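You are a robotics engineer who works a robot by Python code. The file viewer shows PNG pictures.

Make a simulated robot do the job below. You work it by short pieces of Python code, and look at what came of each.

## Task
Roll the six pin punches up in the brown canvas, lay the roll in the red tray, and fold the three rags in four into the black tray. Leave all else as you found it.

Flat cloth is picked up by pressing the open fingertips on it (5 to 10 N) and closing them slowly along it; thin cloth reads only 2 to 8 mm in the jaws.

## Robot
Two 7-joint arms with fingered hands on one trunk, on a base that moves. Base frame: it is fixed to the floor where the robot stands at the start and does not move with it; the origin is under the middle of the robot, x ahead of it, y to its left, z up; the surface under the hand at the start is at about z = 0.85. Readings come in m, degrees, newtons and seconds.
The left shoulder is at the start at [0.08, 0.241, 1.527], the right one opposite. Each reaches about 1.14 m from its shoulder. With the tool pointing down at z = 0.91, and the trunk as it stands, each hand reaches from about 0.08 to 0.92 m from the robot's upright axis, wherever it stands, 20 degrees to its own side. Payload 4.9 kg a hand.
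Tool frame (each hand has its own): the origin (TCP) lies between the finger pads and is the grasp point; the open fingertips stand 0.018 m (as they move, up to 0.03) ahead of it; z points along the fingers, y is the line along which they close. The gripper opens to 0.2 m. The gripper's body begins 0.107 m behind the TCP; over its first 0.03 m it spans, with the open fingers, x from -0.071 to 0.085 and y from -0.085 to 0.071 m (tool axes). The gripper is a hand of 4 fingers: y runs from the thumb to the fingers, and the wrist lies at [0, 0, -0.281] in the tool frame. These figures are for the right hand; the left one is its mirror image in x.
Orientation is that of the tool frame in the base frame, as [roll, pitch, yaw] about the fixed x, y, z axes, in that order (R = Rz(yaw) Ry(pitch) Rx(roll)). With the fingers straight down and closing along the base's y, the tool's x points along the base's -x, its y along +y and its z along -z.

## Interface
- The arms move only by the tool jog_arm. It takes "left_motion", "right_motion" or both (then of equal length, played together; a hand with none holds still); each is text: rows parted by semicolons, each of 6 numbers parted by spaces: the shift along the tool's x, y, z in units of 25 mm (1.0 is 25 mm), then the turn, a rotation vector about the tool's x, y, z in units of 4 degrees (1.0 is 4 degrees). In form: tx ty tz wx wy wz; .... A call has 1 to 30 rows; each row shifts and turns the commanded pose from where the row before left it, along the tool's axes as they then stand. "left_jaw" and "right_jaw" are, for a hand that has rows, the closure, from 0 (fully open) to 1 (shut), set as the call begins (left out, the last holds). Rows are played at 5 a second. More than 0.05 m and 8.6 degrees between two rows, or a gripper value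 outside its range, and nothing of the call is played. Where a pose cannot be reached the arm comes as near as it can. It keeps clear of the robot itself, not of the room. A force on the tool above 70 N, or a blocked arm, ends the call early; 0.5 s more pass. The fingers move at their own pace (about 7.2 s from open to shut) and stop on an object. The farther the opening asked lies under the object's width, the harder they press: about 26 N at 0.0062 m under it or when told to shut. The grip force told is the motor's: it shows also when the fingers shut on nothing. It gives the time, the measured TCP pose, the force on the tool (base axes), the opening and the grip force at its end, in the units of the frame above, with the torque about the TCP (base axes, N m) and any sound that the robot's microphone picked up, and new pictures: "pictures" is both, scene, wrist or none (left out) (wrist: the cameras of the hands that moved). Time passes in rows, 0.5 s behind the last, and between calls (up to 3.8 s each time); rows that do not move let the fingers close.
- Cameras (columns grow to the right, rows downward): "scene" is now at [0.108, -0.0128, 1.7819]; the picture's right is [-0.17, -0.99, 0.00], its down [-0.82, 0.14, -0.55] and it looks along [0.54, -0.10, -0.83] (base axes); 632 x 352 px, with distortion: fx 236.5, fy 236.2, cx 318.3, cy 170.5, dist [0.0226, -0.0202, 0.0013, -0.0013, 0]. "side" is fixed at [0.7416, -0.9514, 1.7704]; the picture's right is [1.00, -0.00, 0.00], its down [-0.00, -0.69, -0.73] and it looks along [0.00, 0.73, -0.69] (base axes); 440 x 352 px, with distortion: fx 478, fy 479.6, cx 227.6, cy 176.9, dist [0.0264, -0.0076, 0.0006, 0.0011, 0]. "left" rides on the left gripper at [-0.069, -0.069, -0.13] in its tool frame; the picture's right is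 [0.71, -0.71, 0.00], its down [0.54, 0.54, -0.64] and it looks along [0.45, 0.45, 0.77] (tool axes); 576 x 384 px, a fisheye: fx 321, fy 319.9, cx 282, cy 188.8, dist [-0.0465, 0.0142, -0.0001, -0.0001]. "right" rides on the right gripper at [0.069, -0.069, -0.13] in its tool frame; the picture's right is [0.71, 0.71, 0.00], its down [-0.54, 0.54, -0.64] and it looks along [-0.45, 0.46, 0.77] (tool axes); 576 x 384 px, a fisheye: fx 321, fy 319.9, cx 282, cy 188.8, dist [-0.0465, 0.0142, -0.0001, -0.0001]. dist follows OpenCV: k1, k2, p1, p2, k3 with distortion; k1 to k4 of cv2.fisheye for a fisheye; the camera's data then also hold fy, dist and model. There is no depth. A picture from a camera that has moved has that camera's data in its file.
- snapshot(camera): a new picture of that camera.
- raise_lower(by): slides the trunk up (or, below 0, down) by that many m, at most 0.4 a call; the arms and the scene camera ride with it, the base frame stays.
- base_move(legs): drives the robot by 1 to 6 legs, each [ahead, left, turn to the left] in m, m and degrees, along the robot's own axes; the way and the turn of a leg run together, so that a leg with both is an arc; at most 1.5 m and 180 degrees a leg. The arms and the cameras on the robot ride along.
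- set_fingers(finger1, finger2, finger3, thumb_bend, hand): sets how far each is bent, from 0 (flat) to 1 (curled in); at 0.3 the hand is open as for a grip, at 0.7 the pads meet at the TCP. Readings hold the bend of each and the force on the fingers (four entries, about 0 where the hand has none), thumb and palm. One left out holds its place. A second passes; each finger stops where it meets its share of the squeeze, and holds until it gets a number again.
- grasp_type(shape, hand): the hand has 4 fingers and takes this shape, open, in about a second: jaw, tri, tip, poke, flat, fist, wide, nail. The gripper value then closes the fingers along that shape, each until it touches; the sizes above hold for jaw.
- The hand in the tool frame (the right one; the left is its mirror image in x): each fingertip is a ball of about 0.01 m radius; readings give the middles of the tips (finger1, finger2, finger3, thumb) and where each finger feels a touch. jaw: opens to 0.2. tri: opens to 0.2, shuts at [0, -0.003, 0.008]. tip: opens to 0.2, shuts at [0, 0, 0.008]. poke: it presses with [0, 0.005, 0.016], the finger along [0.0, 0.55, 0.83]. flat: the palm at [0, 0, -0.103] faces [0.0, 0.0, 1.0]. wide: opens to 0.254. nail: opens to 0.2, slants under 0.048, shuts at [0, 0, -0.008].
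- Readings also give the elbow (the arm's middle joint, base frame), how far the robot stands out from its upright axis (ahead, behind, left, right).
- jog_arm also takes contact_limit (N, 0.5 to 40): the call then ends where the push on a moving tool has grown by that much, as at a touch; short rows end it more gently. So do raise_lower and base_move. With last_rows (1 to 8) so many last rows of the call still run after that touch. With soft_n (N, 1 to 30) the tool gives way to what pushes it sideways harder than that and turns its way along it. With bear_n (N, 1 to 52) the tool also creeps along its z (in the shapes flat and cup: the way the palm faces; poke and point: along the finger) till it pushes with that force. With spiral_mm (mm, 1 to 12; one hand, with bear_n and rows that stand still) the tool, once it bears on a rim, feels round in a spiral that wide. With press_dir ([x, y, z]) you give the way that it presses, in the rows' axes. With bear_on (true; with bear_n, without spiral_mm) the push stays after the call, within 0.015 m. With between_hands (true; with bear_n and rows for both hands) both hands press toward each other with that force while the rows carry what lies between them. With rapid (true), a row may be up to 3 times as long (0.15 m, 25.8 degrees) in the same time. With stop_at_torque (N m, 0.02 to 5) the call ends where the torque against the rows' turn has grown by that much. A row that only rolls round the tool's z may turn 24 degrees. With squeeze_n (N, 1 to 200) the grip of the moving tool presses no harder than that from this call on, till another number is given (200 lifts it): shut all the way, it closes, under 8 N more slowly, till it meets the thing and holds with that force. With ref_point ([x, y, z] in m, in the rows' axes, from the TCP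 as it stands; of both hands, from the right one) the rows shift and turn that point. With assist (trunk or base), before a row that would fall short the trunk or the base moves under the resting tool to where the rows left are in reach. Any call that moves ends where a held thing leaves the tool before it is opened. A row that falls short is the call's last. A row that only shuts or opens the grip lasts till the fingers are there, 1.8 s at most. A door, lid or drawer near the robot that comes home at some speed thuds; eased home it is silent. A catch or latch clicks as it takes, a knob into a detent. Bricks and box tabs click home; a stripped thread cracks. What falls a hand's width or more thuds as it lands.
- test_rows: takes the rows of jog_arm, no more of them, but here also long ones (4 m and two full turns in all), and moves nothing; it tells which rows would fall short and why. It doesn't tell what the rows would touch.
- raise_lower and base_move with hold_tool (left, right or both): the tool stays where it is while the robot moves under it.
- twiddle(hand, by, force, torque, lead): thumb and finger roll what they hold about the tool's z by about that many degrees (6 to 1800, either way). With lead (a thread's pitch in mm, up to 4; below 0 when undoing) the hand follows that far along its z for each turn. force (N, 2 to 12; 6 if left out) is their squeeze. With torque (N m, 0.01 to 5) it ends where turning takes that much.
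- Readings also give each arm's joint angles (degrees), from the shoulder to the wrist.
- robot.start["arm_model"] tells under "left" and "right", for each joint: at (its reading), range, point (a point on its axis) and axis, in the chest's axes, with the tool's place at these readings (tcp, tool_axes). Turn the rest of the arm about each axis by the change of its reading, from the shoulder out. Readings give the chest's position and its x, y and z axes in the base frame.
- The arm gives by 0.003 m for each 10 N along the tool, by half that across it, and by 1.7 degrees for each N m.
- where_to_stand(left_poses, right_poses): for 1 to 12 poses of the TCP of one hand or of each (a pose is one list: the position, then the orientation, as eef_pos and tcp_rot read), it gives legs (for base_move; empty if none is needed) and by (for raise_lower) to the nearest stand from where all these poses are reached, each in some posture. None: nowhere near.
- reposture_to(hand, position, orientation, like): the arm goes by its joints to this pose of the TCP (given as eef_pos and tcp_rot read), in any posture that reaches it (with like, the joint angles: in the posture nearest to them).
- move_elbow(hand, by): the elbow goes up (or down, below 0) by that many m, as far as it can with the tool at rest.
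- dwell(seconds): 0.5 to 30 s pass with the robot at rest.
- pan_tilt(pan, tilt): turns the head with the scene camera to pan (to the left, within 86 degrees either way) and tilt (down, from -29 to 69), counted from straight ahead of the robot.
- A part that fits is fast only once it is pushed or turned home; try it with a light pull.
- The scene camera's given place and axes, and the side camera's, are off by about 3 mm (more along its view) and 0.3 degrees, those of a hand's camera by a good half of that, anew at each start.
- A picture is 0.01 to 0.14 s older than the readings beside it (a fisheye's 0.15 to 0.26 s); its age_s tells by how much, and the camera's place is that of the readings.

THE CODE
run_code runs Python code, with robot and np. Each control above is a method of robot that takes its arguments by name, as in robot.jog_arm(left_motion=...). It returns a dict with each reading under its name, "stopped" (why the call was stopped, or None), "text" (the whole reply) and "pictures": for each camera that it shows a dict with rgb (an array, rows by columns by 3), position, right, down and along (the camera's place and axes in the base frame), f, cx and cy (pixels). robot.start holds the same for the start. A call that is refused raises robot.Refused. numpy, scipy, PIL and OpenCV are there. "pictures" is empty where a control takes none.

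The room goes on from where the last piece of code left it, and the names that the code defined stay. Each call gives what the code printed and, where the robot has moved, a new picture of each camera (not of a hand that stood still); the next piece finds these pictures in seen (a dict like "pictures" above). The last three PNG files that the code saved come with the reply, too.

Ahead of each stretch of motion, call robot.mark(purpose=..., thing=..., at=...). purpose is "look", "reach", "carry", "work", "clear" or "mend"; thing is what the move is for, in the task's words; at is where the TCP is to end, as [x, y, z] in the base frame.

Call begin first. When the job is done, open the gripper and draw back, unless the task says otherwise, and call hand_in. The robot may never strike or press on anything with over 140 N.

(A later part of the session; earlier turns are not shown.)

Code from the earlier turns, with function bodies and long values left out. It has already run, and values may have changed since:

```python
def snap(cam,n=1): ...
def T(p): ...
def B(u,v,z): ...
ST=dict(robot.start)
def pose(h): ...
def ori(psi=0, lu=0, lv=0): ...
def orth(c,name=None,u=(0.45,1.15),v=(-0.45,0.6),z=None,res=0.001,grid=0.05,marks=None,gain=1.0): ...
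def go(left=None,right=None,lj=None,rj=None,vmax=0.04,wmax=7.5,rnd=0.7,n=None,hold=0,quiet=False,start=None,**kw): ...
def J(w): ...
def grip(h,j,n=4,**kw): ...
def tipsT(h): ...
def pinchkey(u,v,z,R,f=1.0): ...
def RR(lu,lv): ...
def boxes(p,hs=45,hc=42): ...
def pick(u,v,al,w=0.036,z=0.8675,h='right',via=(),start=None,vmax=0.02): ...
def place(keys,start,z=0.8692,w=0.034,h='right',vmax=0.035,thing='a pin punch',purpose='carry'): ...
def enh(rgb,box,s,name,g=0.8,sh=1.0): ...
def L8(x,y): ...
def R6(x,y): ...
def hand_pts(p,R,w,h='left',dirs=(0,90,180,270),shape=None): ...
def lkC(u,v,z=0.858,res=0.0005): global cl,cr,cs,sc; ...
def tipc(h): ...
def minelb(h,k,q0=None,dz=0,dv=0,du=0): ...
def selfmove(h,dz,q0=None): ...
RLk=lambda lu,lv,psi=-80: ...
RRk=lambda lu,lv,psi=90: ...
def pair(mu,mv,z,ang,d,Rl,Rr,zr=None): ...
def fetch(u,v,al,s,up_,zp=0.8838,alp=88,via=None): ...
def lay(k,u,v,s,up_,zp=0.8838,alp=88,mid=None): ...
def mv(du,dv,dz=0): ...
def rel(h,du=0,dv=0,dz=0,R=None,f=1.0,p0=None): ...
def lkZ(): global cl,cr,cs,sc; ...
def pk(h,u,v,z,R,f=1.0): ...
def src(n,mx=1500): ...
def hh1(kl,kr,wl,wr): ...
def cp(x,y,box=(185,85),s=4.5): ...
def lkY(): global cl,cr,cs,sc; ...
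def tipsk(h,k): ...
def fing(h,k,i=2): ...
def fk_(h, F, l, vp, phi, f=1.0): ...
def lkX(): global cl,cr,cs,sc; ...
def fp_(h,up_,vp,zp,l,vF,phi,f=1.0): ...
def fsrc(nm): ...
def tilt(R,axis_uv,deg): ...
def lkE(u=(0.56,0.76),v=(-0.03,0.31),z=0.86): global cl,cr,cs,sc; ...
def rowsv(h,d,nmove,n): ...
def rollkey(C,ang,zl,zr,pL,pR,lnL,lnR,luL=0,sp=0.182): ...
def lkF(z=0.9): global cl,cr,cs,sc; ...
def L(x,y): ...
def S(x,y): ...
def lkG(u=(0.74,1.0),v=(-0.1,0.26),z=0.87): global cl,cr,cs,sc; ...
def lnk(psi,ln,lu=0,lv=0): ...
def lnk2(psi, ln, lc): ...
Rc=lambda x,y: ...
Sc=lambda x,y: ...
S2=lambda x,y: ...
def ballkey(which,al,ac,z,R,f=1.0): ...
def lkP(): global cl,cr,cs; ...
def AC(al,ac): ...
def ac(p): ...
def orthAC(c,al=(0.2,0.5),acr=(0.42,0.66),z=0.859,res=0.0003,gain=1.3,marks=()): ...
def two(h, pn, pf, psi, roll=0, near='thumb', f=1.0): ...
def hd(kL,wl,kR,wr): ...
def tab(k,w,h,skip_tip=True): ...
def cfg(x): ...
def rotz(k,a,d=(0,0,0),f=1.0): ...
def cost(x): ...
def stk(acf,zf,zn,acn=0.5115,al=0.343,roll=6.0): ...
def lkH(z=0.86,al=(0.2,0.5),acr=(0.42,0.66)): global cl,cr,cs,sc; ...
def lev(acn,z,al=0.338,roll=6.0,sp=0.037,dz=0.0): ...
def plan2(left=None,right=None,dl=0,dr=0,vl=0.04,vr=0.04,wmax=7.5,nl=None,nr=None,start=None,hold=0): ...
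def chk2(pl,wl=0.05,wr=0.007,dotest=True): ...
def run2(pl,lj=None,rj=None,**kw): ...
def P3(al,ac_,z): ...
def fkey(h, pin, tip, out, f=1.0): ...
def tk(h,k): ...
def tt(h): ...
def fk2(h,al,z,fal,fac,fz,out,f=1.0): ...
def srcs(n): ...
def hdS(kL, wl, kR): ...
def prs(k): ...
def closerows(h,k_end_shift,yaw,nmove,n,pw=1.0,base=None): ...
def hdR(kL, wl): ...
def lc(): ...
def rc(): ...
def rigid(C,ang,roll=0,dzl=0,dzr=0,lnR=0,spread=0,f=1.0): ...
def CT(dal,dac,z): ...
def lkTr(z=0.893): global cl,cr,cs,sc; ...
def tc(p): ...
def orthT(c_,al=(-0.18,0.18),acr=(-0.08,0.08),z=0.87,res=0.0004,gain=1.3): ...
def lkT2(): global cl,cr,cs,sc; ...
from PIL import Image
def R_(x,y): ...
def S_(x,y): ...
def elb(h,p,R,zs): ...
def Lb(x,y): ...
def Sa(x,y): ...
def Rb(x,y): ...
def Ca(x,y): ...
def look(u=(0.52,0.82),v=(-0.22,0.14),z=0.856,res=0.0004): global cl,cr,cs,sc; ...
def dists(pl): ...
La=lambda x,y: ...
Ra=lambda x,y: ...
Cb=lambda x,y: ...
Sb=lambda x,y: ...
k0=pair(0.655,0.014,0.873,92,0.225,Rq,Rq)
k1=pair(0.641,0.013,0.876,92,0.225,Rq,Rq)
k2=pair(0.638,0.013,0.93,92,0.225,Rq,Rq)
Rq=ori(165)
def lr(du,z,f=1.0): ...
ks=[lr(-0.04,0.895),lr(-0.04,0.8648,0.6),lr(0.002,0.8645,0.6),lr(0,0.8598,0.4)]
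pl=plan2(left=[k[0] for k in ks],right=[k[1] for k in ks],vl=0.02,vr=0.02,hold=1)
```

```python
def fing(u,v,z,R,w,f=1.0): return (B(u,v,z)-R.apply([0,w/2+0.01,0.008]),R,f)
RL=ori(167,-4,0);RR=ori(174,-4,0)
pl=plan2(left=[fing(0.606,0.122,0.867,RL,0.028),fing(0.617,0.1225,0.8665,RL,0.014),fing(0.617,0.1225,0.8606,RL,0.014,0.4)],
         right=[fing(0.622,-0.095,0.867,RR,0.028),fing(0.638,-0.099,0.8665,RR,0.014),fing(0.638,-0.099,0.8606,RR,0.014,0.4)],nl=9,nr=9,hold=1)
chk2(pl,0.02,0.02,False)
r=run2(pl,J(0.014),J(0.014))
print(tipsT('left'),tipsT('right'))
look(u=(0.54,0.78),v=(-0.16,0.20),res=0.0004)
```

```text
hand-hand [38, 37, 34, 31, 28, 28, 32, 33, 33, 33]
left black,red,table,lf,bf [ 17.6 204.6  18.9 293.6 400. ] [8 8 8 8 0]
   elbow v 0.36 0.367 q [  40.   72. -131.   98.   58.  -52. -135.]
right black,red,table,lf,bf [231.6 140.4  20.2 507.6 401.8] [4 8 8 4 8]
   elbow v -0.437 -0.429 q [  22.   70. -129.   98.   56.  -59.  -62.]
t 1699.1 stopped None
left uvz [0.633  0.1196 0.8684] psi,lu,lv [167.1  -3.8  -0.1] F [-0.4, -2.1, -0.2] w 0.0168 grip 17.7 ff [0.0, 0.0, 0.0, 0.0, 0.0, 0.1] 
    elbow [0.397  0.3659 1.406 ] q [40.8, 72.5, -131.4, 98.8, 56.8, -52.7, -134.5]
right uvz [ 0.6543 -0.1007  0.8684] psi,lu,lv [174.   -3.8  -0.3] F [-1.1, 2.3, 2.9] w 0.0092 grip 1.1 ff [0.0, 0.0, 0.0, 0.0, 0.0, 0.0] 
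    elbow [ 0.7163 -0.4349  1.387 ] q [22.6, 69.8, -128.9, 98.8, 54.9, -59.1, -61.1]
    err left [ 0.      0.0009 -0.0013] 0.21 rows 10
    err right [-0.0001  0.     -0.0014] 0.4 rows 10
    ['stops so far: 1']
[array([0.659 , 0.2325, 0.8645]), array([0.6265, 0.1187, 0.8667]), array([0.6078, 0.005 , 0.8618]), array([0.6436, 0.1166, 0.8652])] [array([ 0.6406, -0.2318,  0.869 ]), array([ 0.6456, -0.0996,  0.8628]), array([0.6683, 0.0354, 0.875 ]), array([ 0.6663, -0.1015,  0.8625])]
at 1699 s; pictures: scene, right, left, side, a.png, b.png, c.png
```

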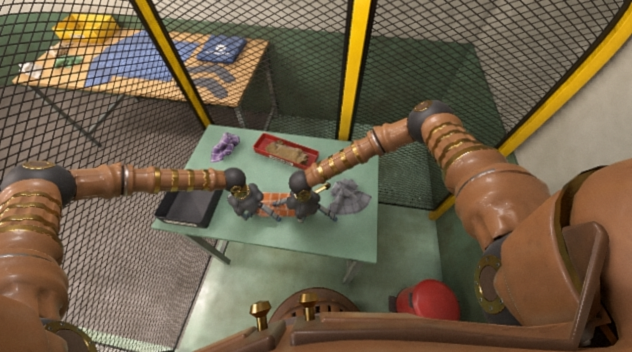

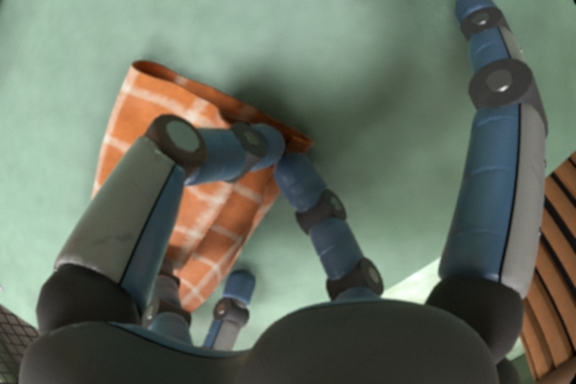

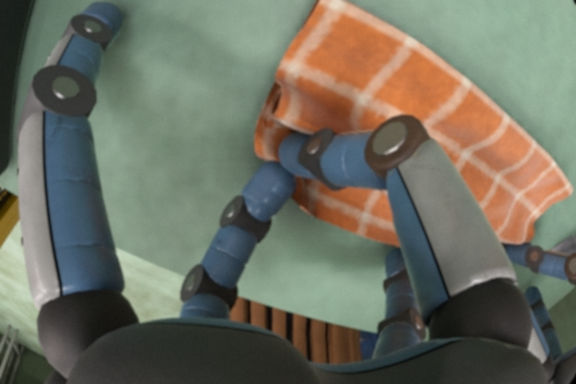

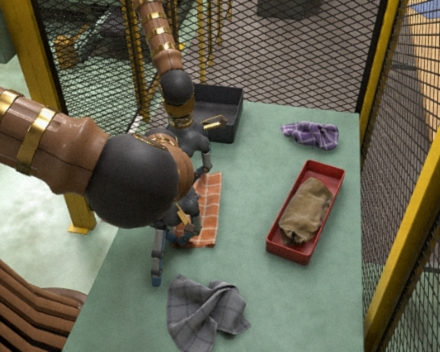

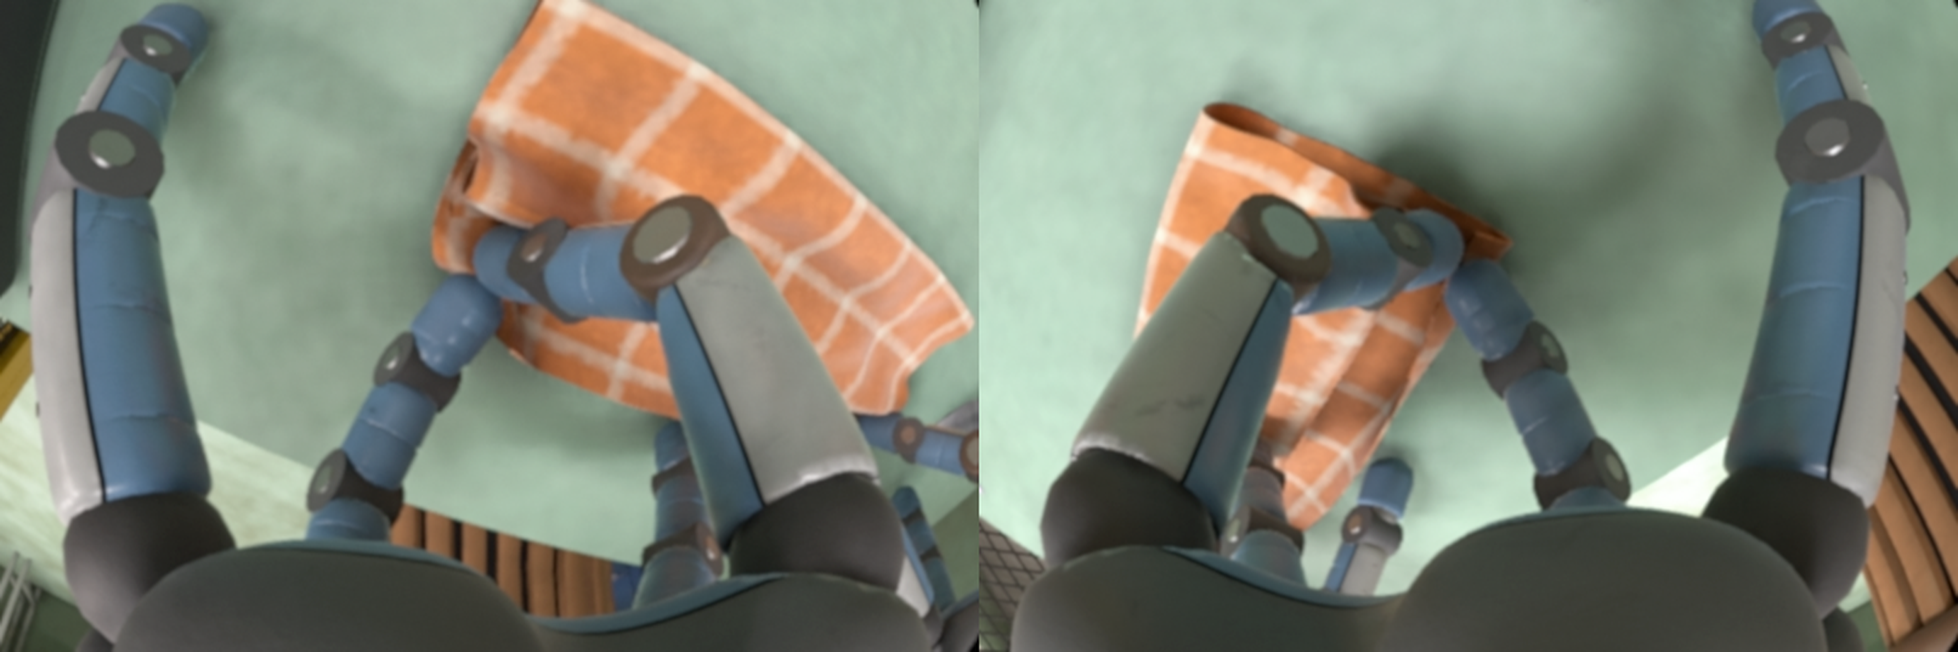

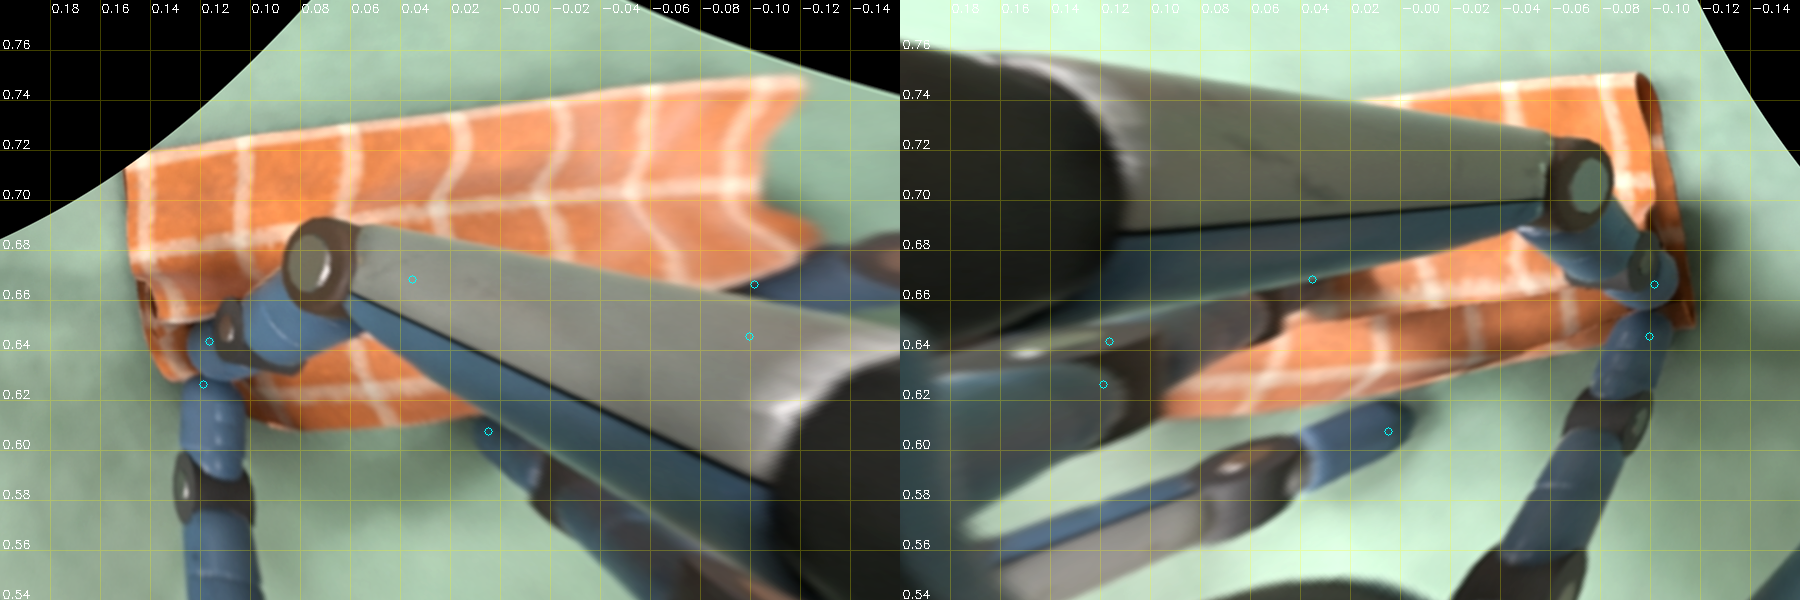

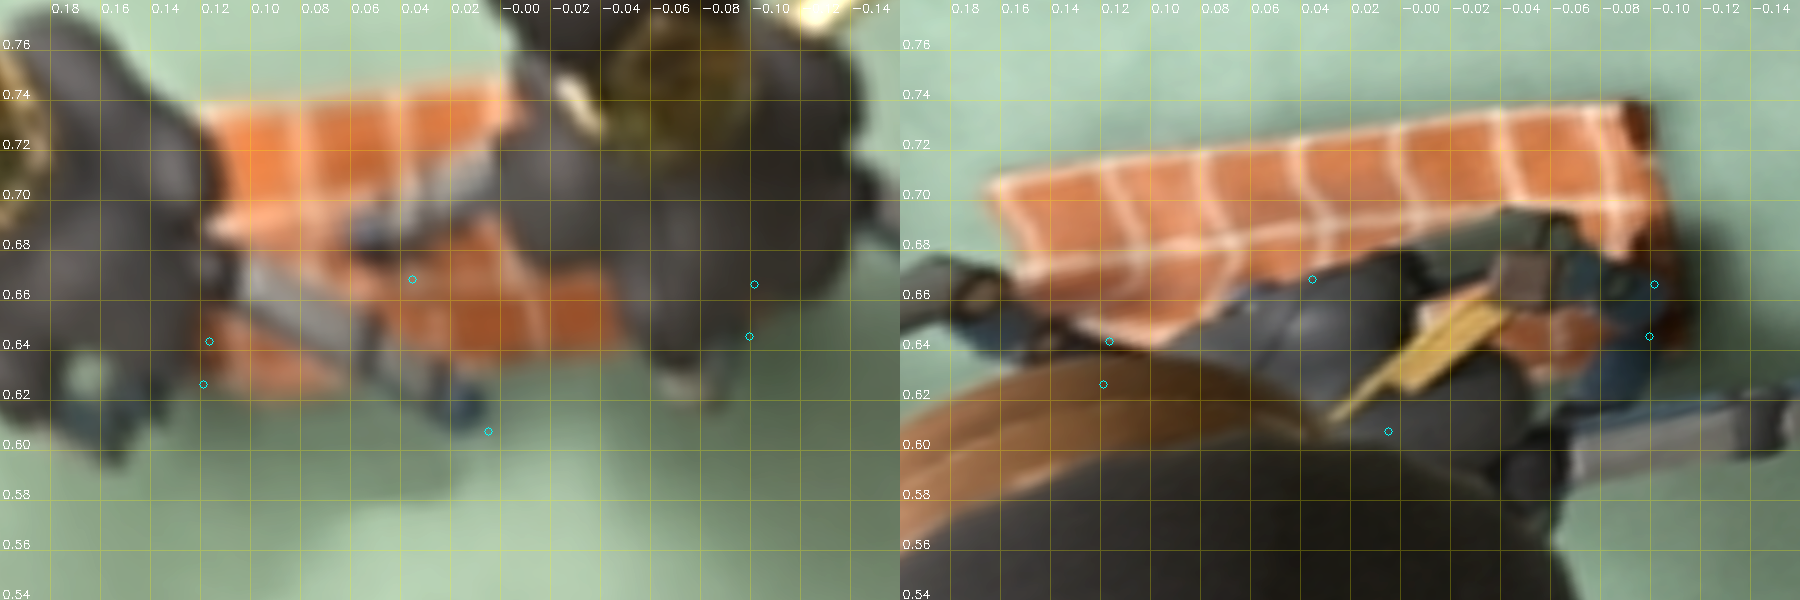

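```python
print(ST['left_fingertips'],ST['right_fingertips'],ST['left_bend'],ST['right_bend'])
cr=snap('right',8);cl=snap('left',8)
Image.fromarray(np.hstack([enh(cl['rgb'],(225,70,355,230),7,None,0.7,1.2),enh(cr['rgb'],(200,70,330,230),7,None,0.6,1.2)])).save('a.png')
```

```text
[[-0.1158, 0.0002, 0.0057], [0.0024, 0.0062, 0.0013], [0.1174, -0.0007, 0.0048], [0.0006, -0.0108, 0.0039]] [[0.1317, -0.0003, -0.0022], [-0.0002, 0.0091, 0.005], [-0.1369, -0.0001, -0.0049], [-0.0004, -0.0117, 0.0067]] [0.26, 0.73, 0.25, 0.67] [0.15, 0.71, 0.1, 0.68]
at 1699 s; pictures: a.png
```

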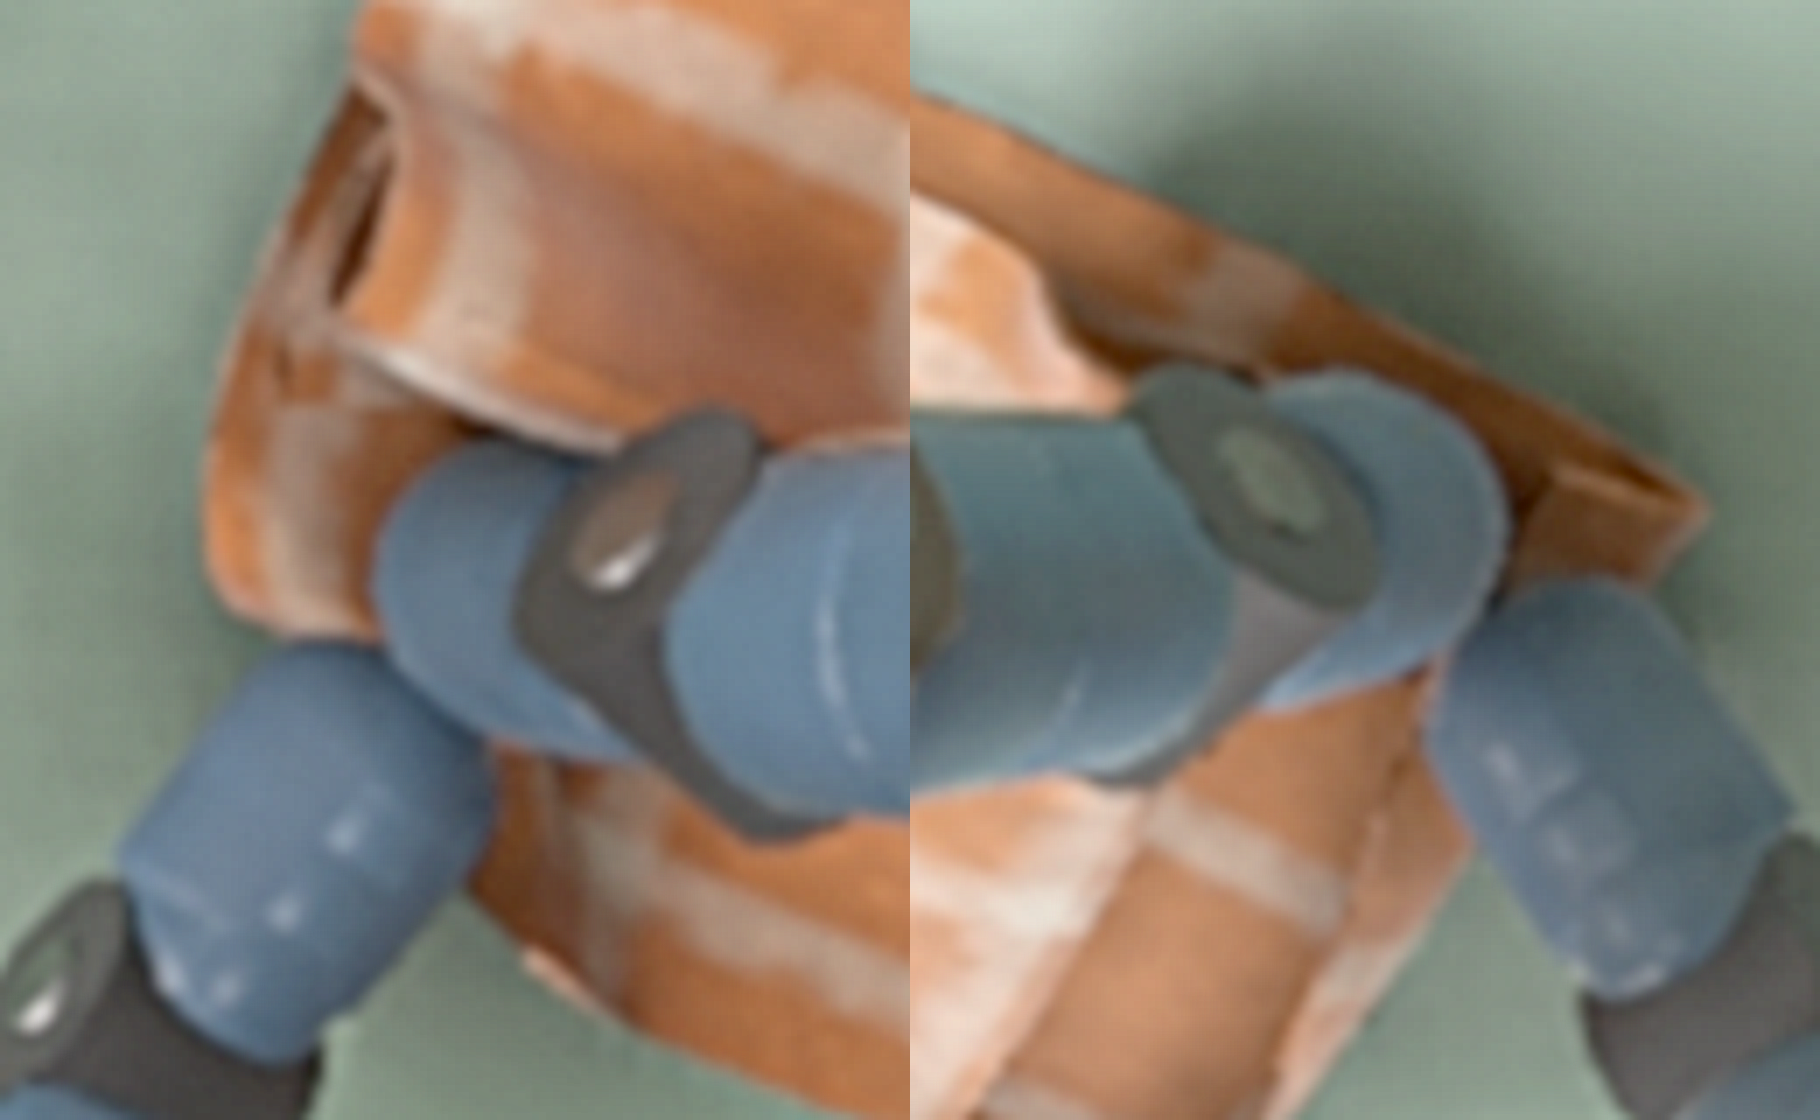

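```python
r=grip(['left','right'],1.0,5)
cr=snap('right',6);cl=snap('left',6)
Image.fromarray(np.hstack([enh(cl['rgb'],(225,70,355,230),7,None,0.7,1.2),enh(cr['rgb'],(200,70,330,230),7,None,0.6,1.2)])).save('a.png')
```

```text
t 1700.8 stopped None
left uvz [0.6331 0.1197 0.8684] psi,lu,lv [167.1  -3.8  -0.1] F [-0.3, -2.0, -0.2] w 0.0158 grip 25.9 ff [0.0, 0.0, 0.0, 0.1, 0.1, 0.0] 
    elbow [0.397  0.3659 1.406 ] q [40.8, 72.5, -131.4, 98.8, 56.8, -52.7, -134.5]
right uvz [ 0.6541 -0.1009  0.8677] psi,lu,lv [174.   -3.8  -0.3] F [-0.7, 2.8, -1.0] w 0.0083 grip 26.0 ff [0.0, 0.0, 0.1, 0.0, 0.0, 0.0] 
    elbow [ 0.7161 -0.4339  1.387 ] q [22.6, 69.7, -129.0, 98.8, 54.8, -59.1, -61.1]
   tips [[-0.1158, 0.0002, 0.0057], [0.0013, 0.0067, 0.0016], [0.1165, 0.0003, 0.0056], [0.0006, -0.0108, 0.0039]]
   tips [[0.1149, 0.0, 0.0064], [-0.0003, 0.0063, 0.0028], [-0.1229, 0.0004, 0.0031], [-0.0001, -0.007, 0.0048]]
at 1701 s; pictures: scene, side, a.png
```

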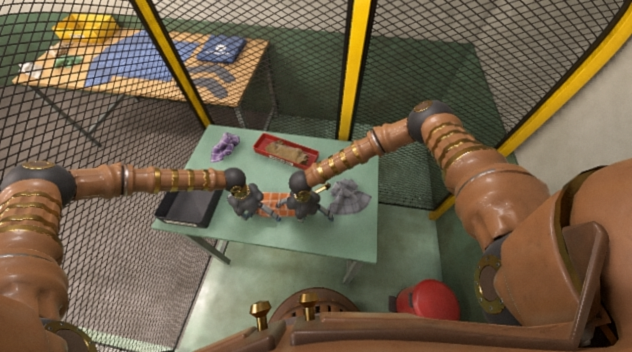

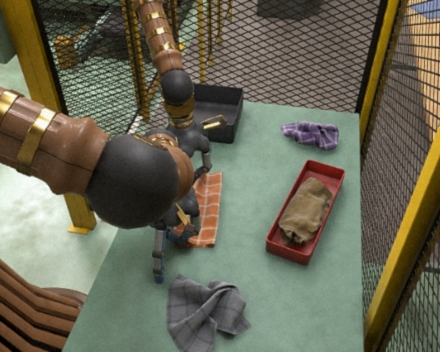

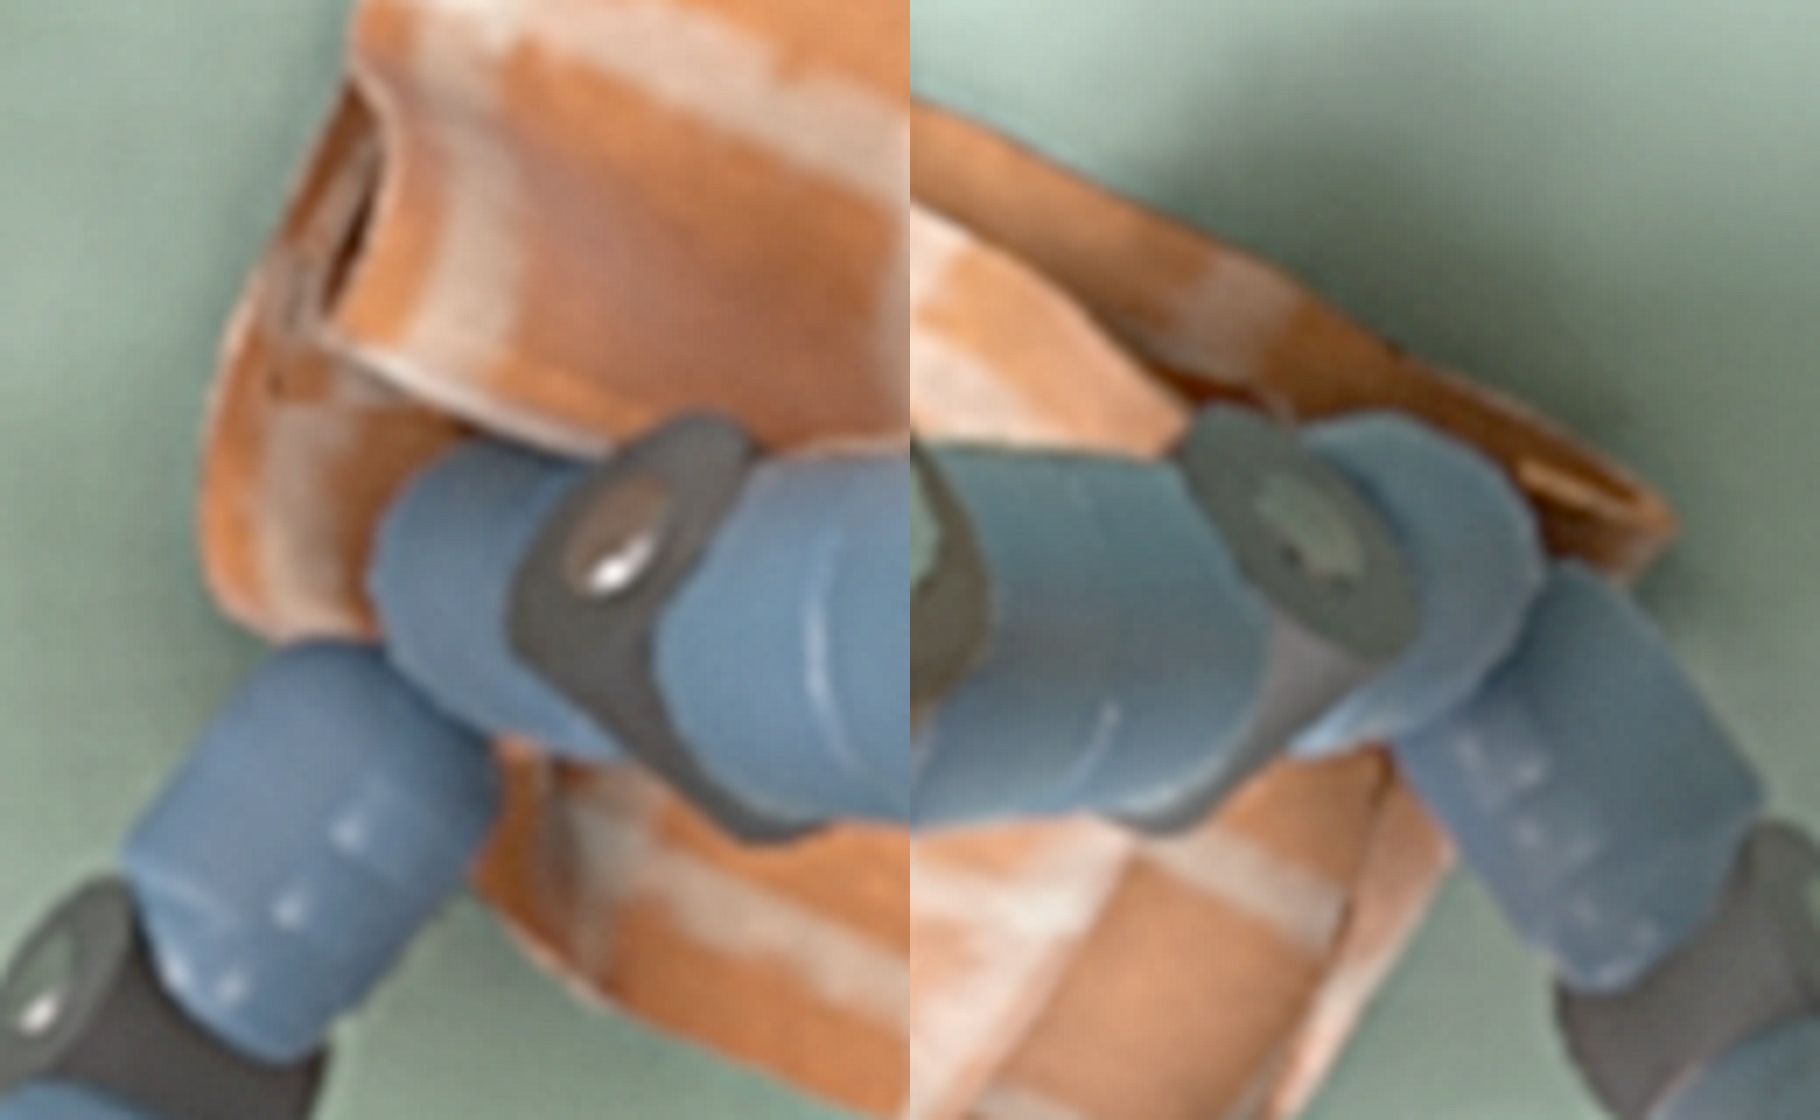

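```python
pL,RLm=pose('left');pR,RRm=pose('right')
r=go(left=[(pL+B(0.004,0,0.026),ori(167),1.0)],right=[(pR+B(0.0,0,0.026),ori(170),1.0)],vmax=0.01)
print(ST['left_fingertips'],ST['right_fingertips'])
look(u=(0.54,0.78),v=(-0.16,0.20),res=0.0004)
```

```text
t 1702.0 stopped stopped in row 5 (right hand): the held thing left the tool; the commanded pose is now the measured one
left uvz [0.637  0.1188 0.8925] psi,lu,lv [167.1  -0.6   0. ] F [-0.6, -2.0, -1.2] w 0.0158 grip 25.8 ff [0.0, 0.0, 0.0, 0.0, 0.0, 0.0] 
    elbow [0.4082 0.3659 1.424 ] q [39.6, 74.9, -129.5, 99.1, 63.5, -55.2, -137.4]
right uvz [ 0.6534 -0.1008  0.8924] psi,lu,lv [170.4  -0.4  -0.1] F [2.0, -0.3, -0.3] w 0.0 grip 1.6 ff [0.0, 0.0, 0.0, 0.0, 0.1, 0.0] 
    elbow [ 0.7202 -0.4454  1.398 ] q [24.3, 71.1, -126.5, 100.2, 60.3, -60.2, -61.9]
    err left [-0.0001 -0.0009 -0.0019] 0.62 rows 5
    err right [-0.0007  0.0001 -0.0013] 0.6 rows 5
    ["left joints allow a turn about the tool's z of: [40.0, -360.0]", "right joints allow a turn about the tool's z of: [290.0, -120.0]", 'stops so far: 1', 'stopped in row 5 (right hand): the held thing left the tool; the commanded pose is now the measured one']
[[-0.1158, 0.0002, 0.0057], [0.0013, 0.0067, 0.0016], [0.1165, 0.0003, 0.0056], [0.0006, -0.0108, 0.0039]] [[0.1376, -0.0004, -0.0066], [0.0, 0.0077, 0.0068], [-0.1357, 0.0006, -0.0058], [-0.0005, -0.0092, 0.0081]]
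at 1702 s; pictures: scene, right, left, side, a.png, b.png, c.png
```

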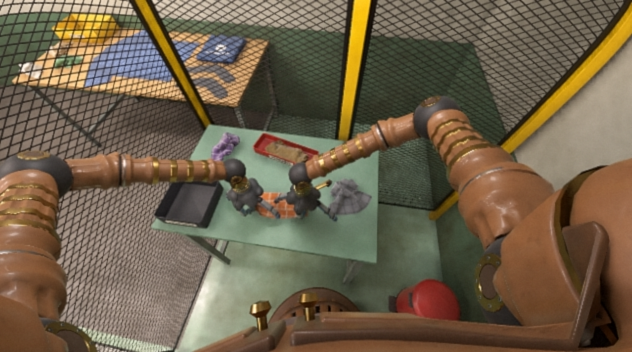

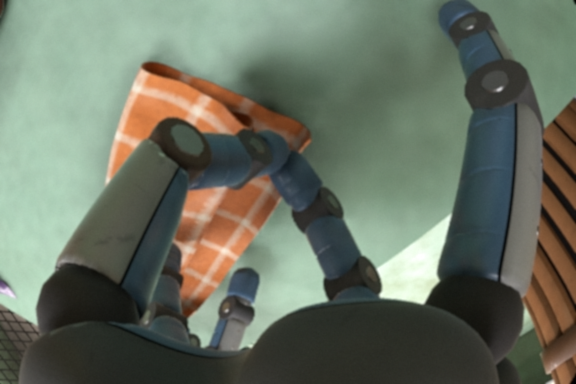

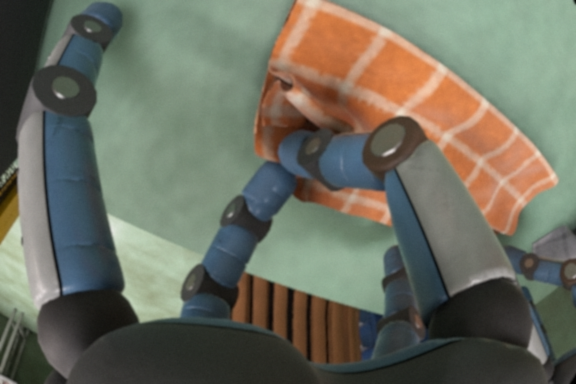

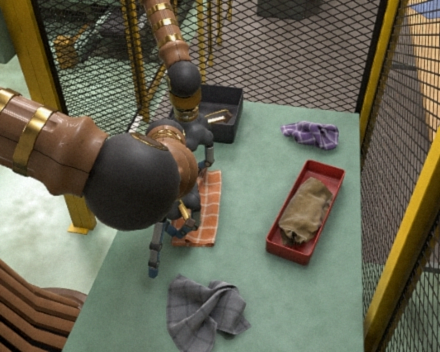

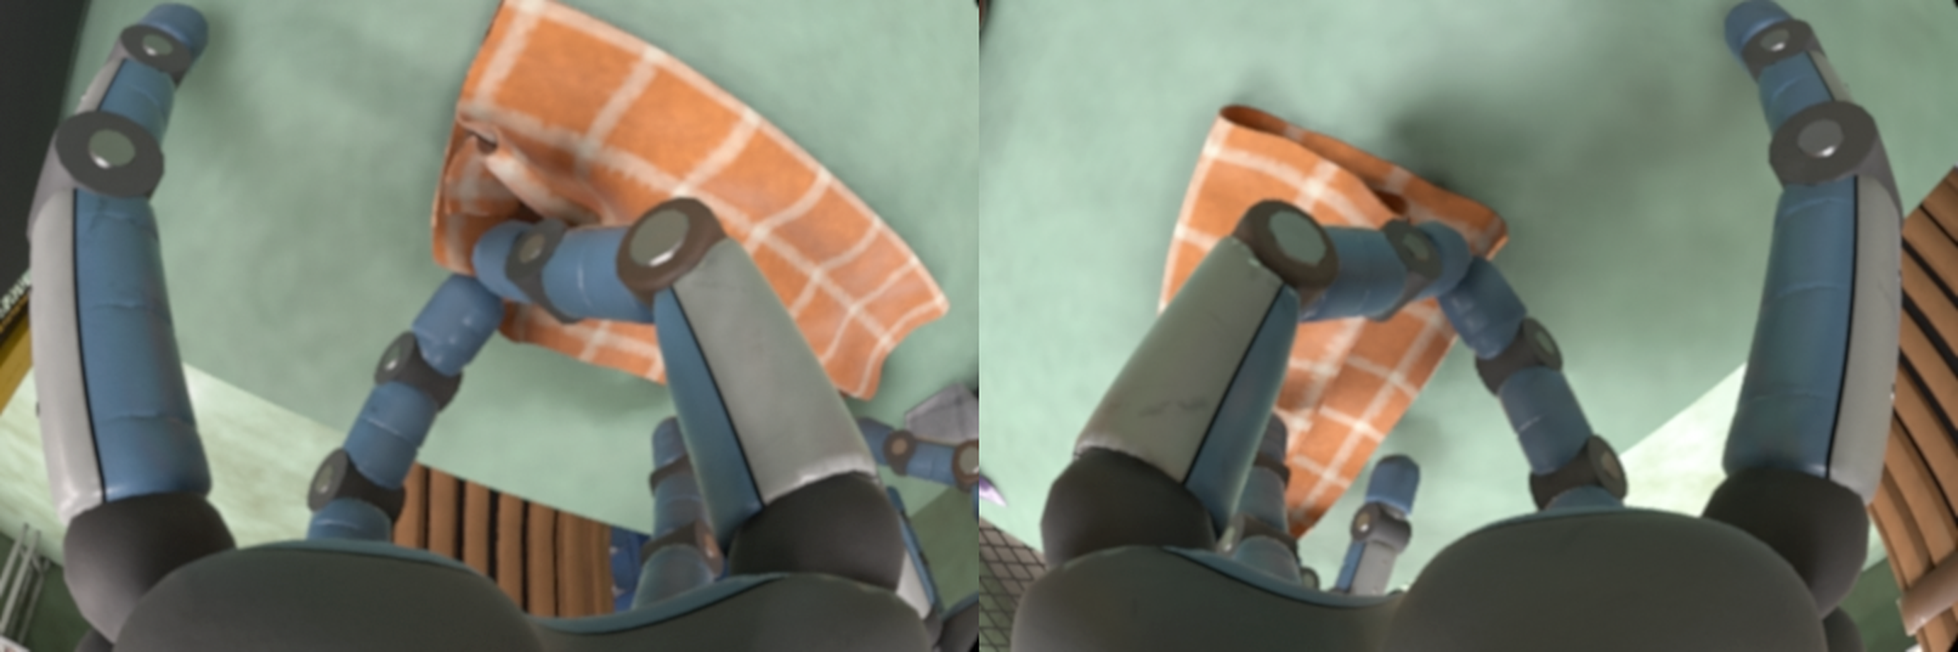

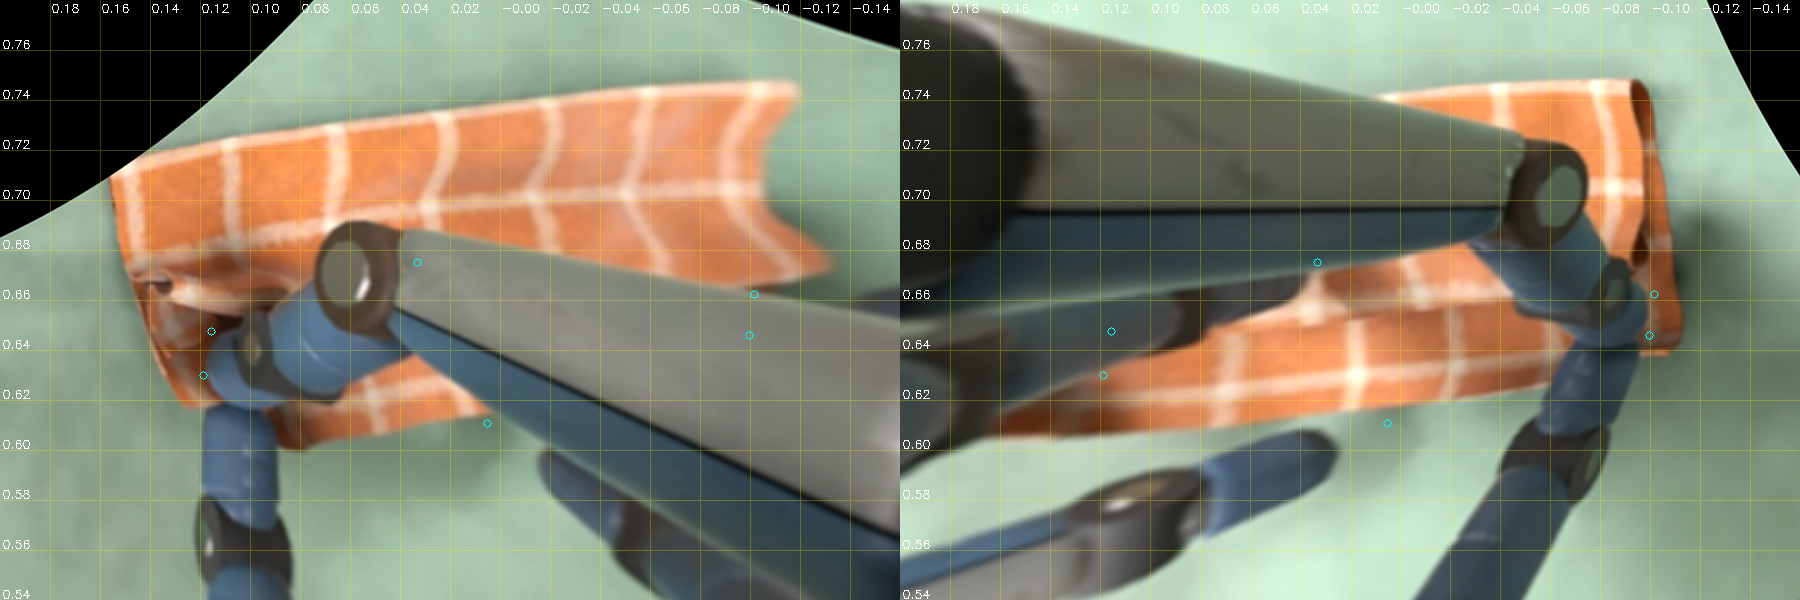

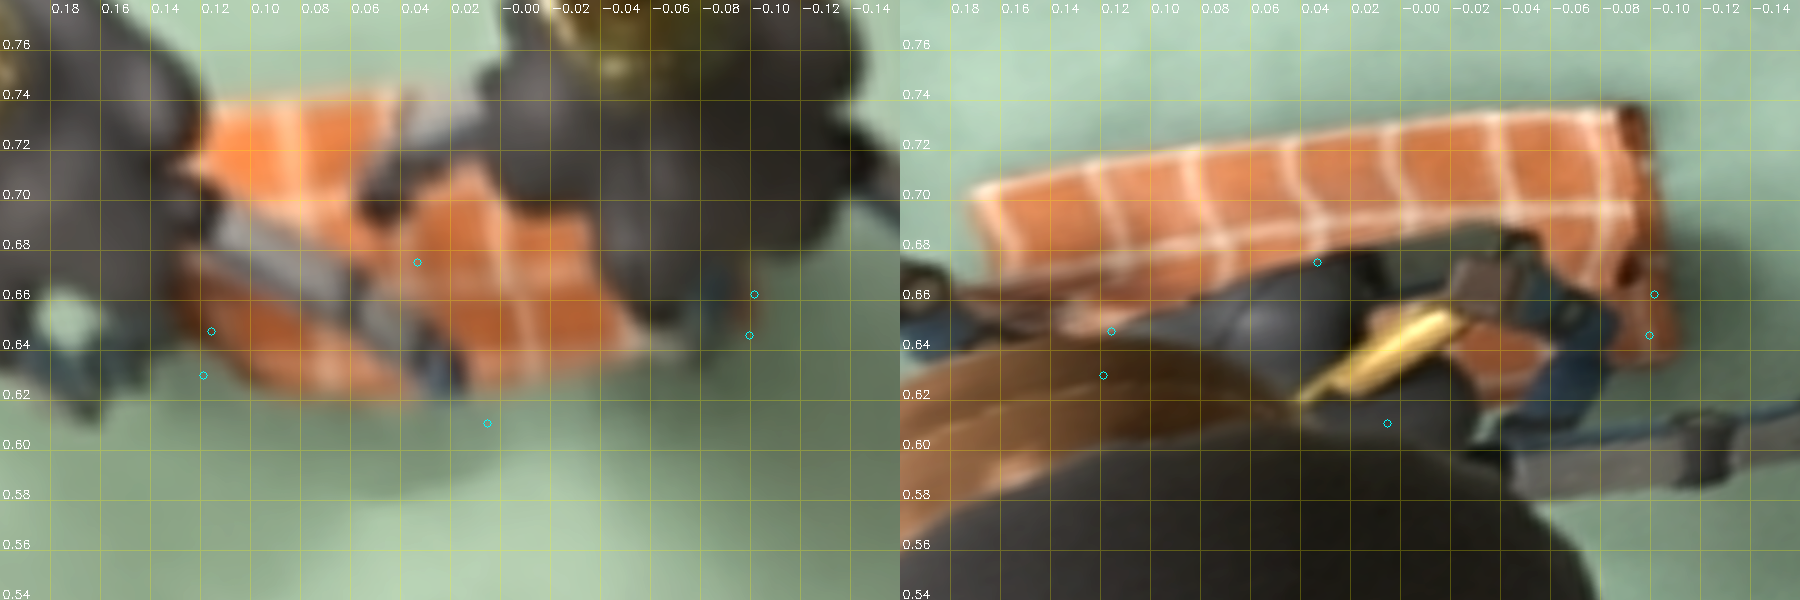

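```python
cr=snap('right',10);cs=snap('side',16)
Image.fromarray(np.hstack([enh(cr['rgb'],(200,70,330,230),7,None,0.6,1.2),enh(cs['rgb'],(165,205,225,255),17.5,None,0.6,1.2)[:1120].repeat(1,0) if False else np.array(Image.fromarray(enh(cs['rgb'],(165,200,225,264),17.5,None,0.6,1.2)))[:1120]])).save('a.png')
```

```text
at 1702 s; pictures: a.png
```

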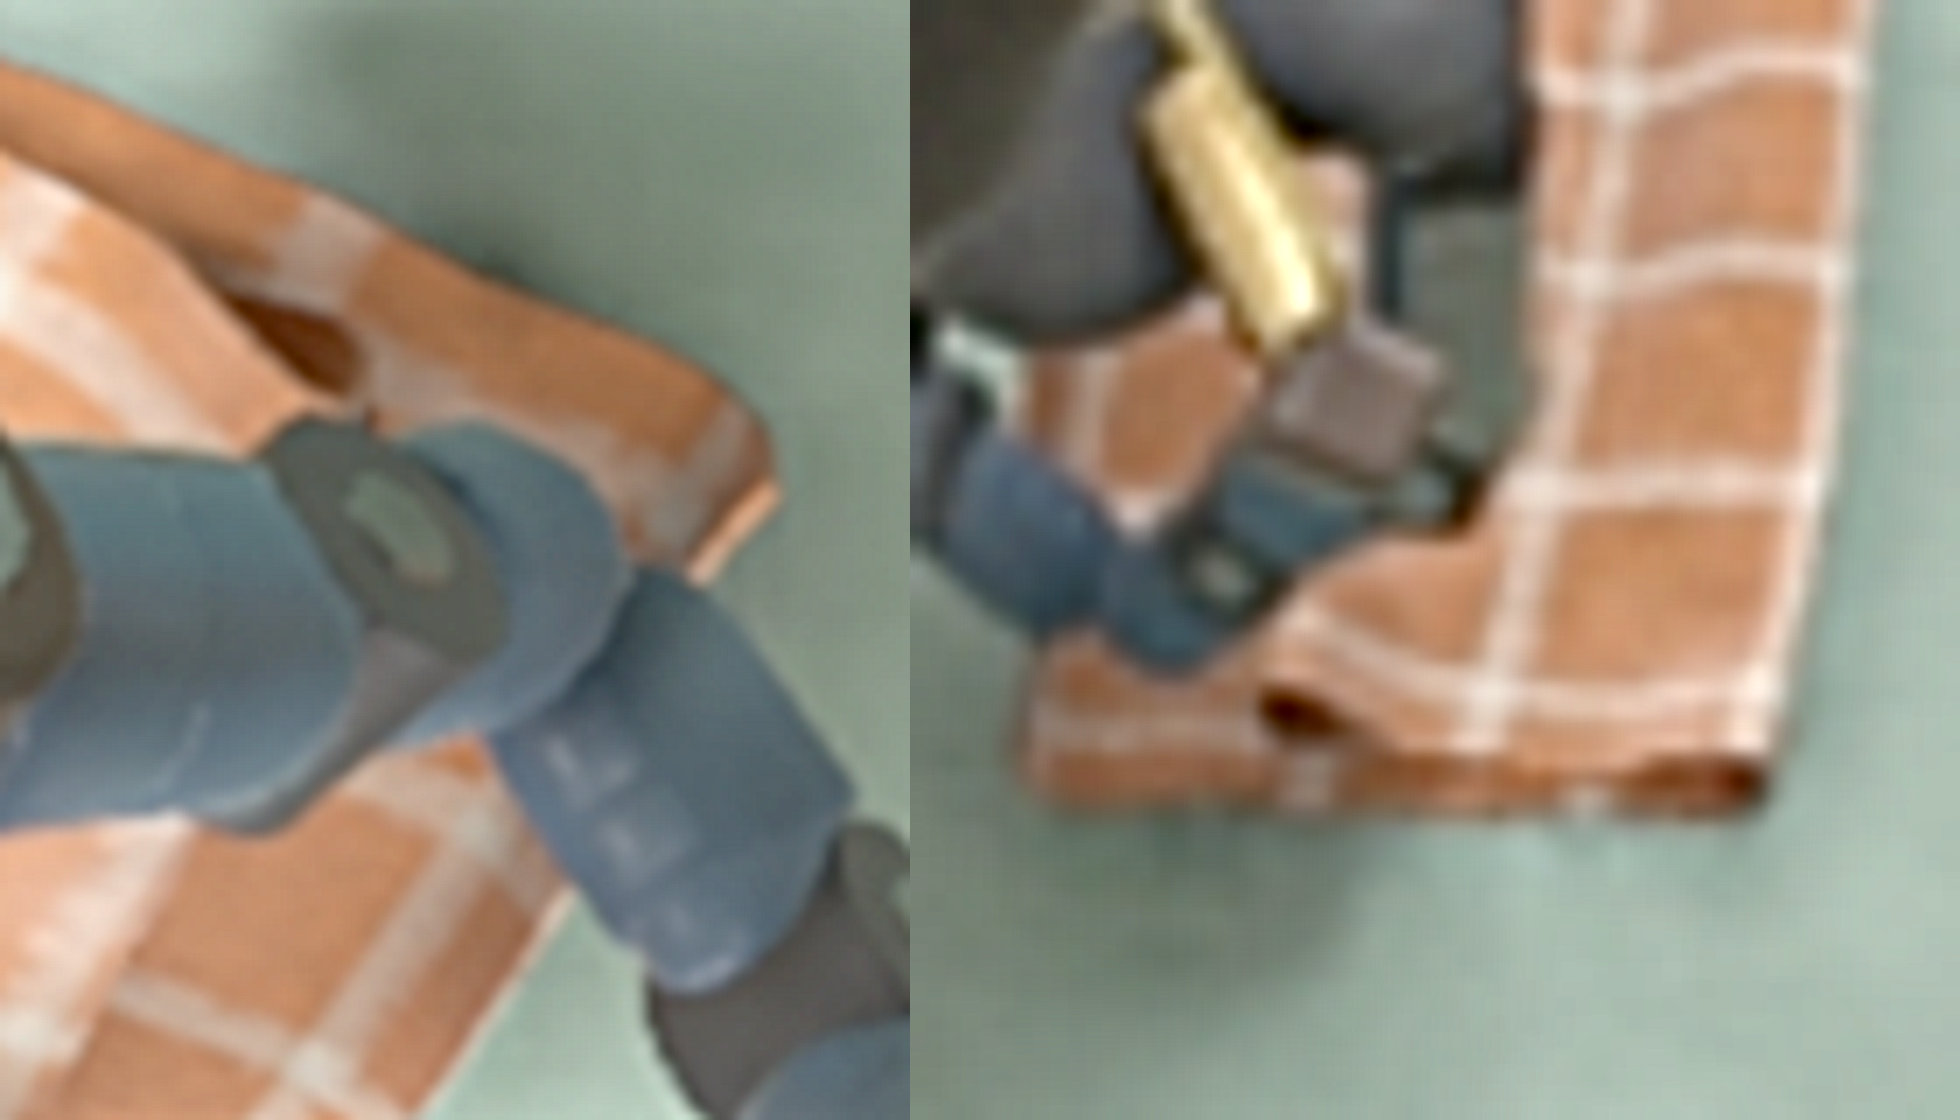

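```python
RR=ori(181,-4,0)
pl=plan2(right=[fing(0.653,-0.0975,0.872,RR,-0.003),fing(0.650,-0.0975,0.8602,RR,-0.003,0.4)],vr=0.012,hold=1)
chk2(pl,0.0,0.04,False)
r=run2(pl)
print(tipsT('right'))
r=grip('right',J(0.038),9)
print(tipsT('right'))
cr=snap('right',5)
Image.fromarray(orth(cr,None,u=(0.59,0.76),v=(-0.15,-0.02),z=0.853,res=0.00016,gain=1.3,grid=0.01,marks=tipsT('right'))).save('c.png')
```

```text
hand-hand [32, 24, 19, 18, 17, 17, 17]
right black,red,table,lf,bf [229.9 129.9   7.1 505.9 387.8] [5 3 5 5 2]
   elbow v -0.439 -0.422 q [  21.   71. -129.   97.   57.  -58.  -69.]
t 1703.9 stopped None
right uvz [ 0.6581 -0.0971  0.869 ] psi,lu,lv [-179.    -4.1   -0.1] F [0.2, 0.3, -2.0] w 0.0 grip 26.1 ff [0.0, 0.0, 0.0, 0.1, 0.0, 0.0] 
    elbow [ 0.7186 -0.4254  1.393 ] q [21.4, 70.6, -129.3, 98.2, 55.6, -58.5, -67.5]
    err right [0.0001 0.0003 0.0002] 0.12 rows 7
    ['stops so far: 1']
[array([ 0.6607, -0.2149,  0.8631]), array([ 0.65  , -0.0981,  0.8623]), array([0.656 , 0.019 , 0.8637]), array([ 0.6641, -0.0973,  0.8621])]
t 1706.8 stopped None
right uvz [ 0.6583 -0.0969  0.8705] psi,lu,lv [-179.1   -4.    -0.1] F [-0.2, 0.2, 4.9] w 0.0386 grip 0.0 ff [0.0, 0.1, 0.0, 0.0, 0.0, 0.0] 
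    elbow [ 0.7188 -0.4263  1.394 ] q [21.4, 70.8, -129.2, 98.3, 55.9, -58.5, -67.7]
   tips [[0.145, 0.0003, -0.0143], [-0.0002, 0.027, 0.0073], [-0.1462, 0.0001, -0.0124], [0.0, -0.0281, 0.0078]]
[array([ 0.6593, -0.242 ,  0.8847]), array([ 0.6319, -0.0972,  0.8613]), array([0.6551, 0.0492, 0.8829]), array([ 0.6869, -0.0965,  0.8647])]
at 1707 s; pictures: scene, right, side, c.png
```

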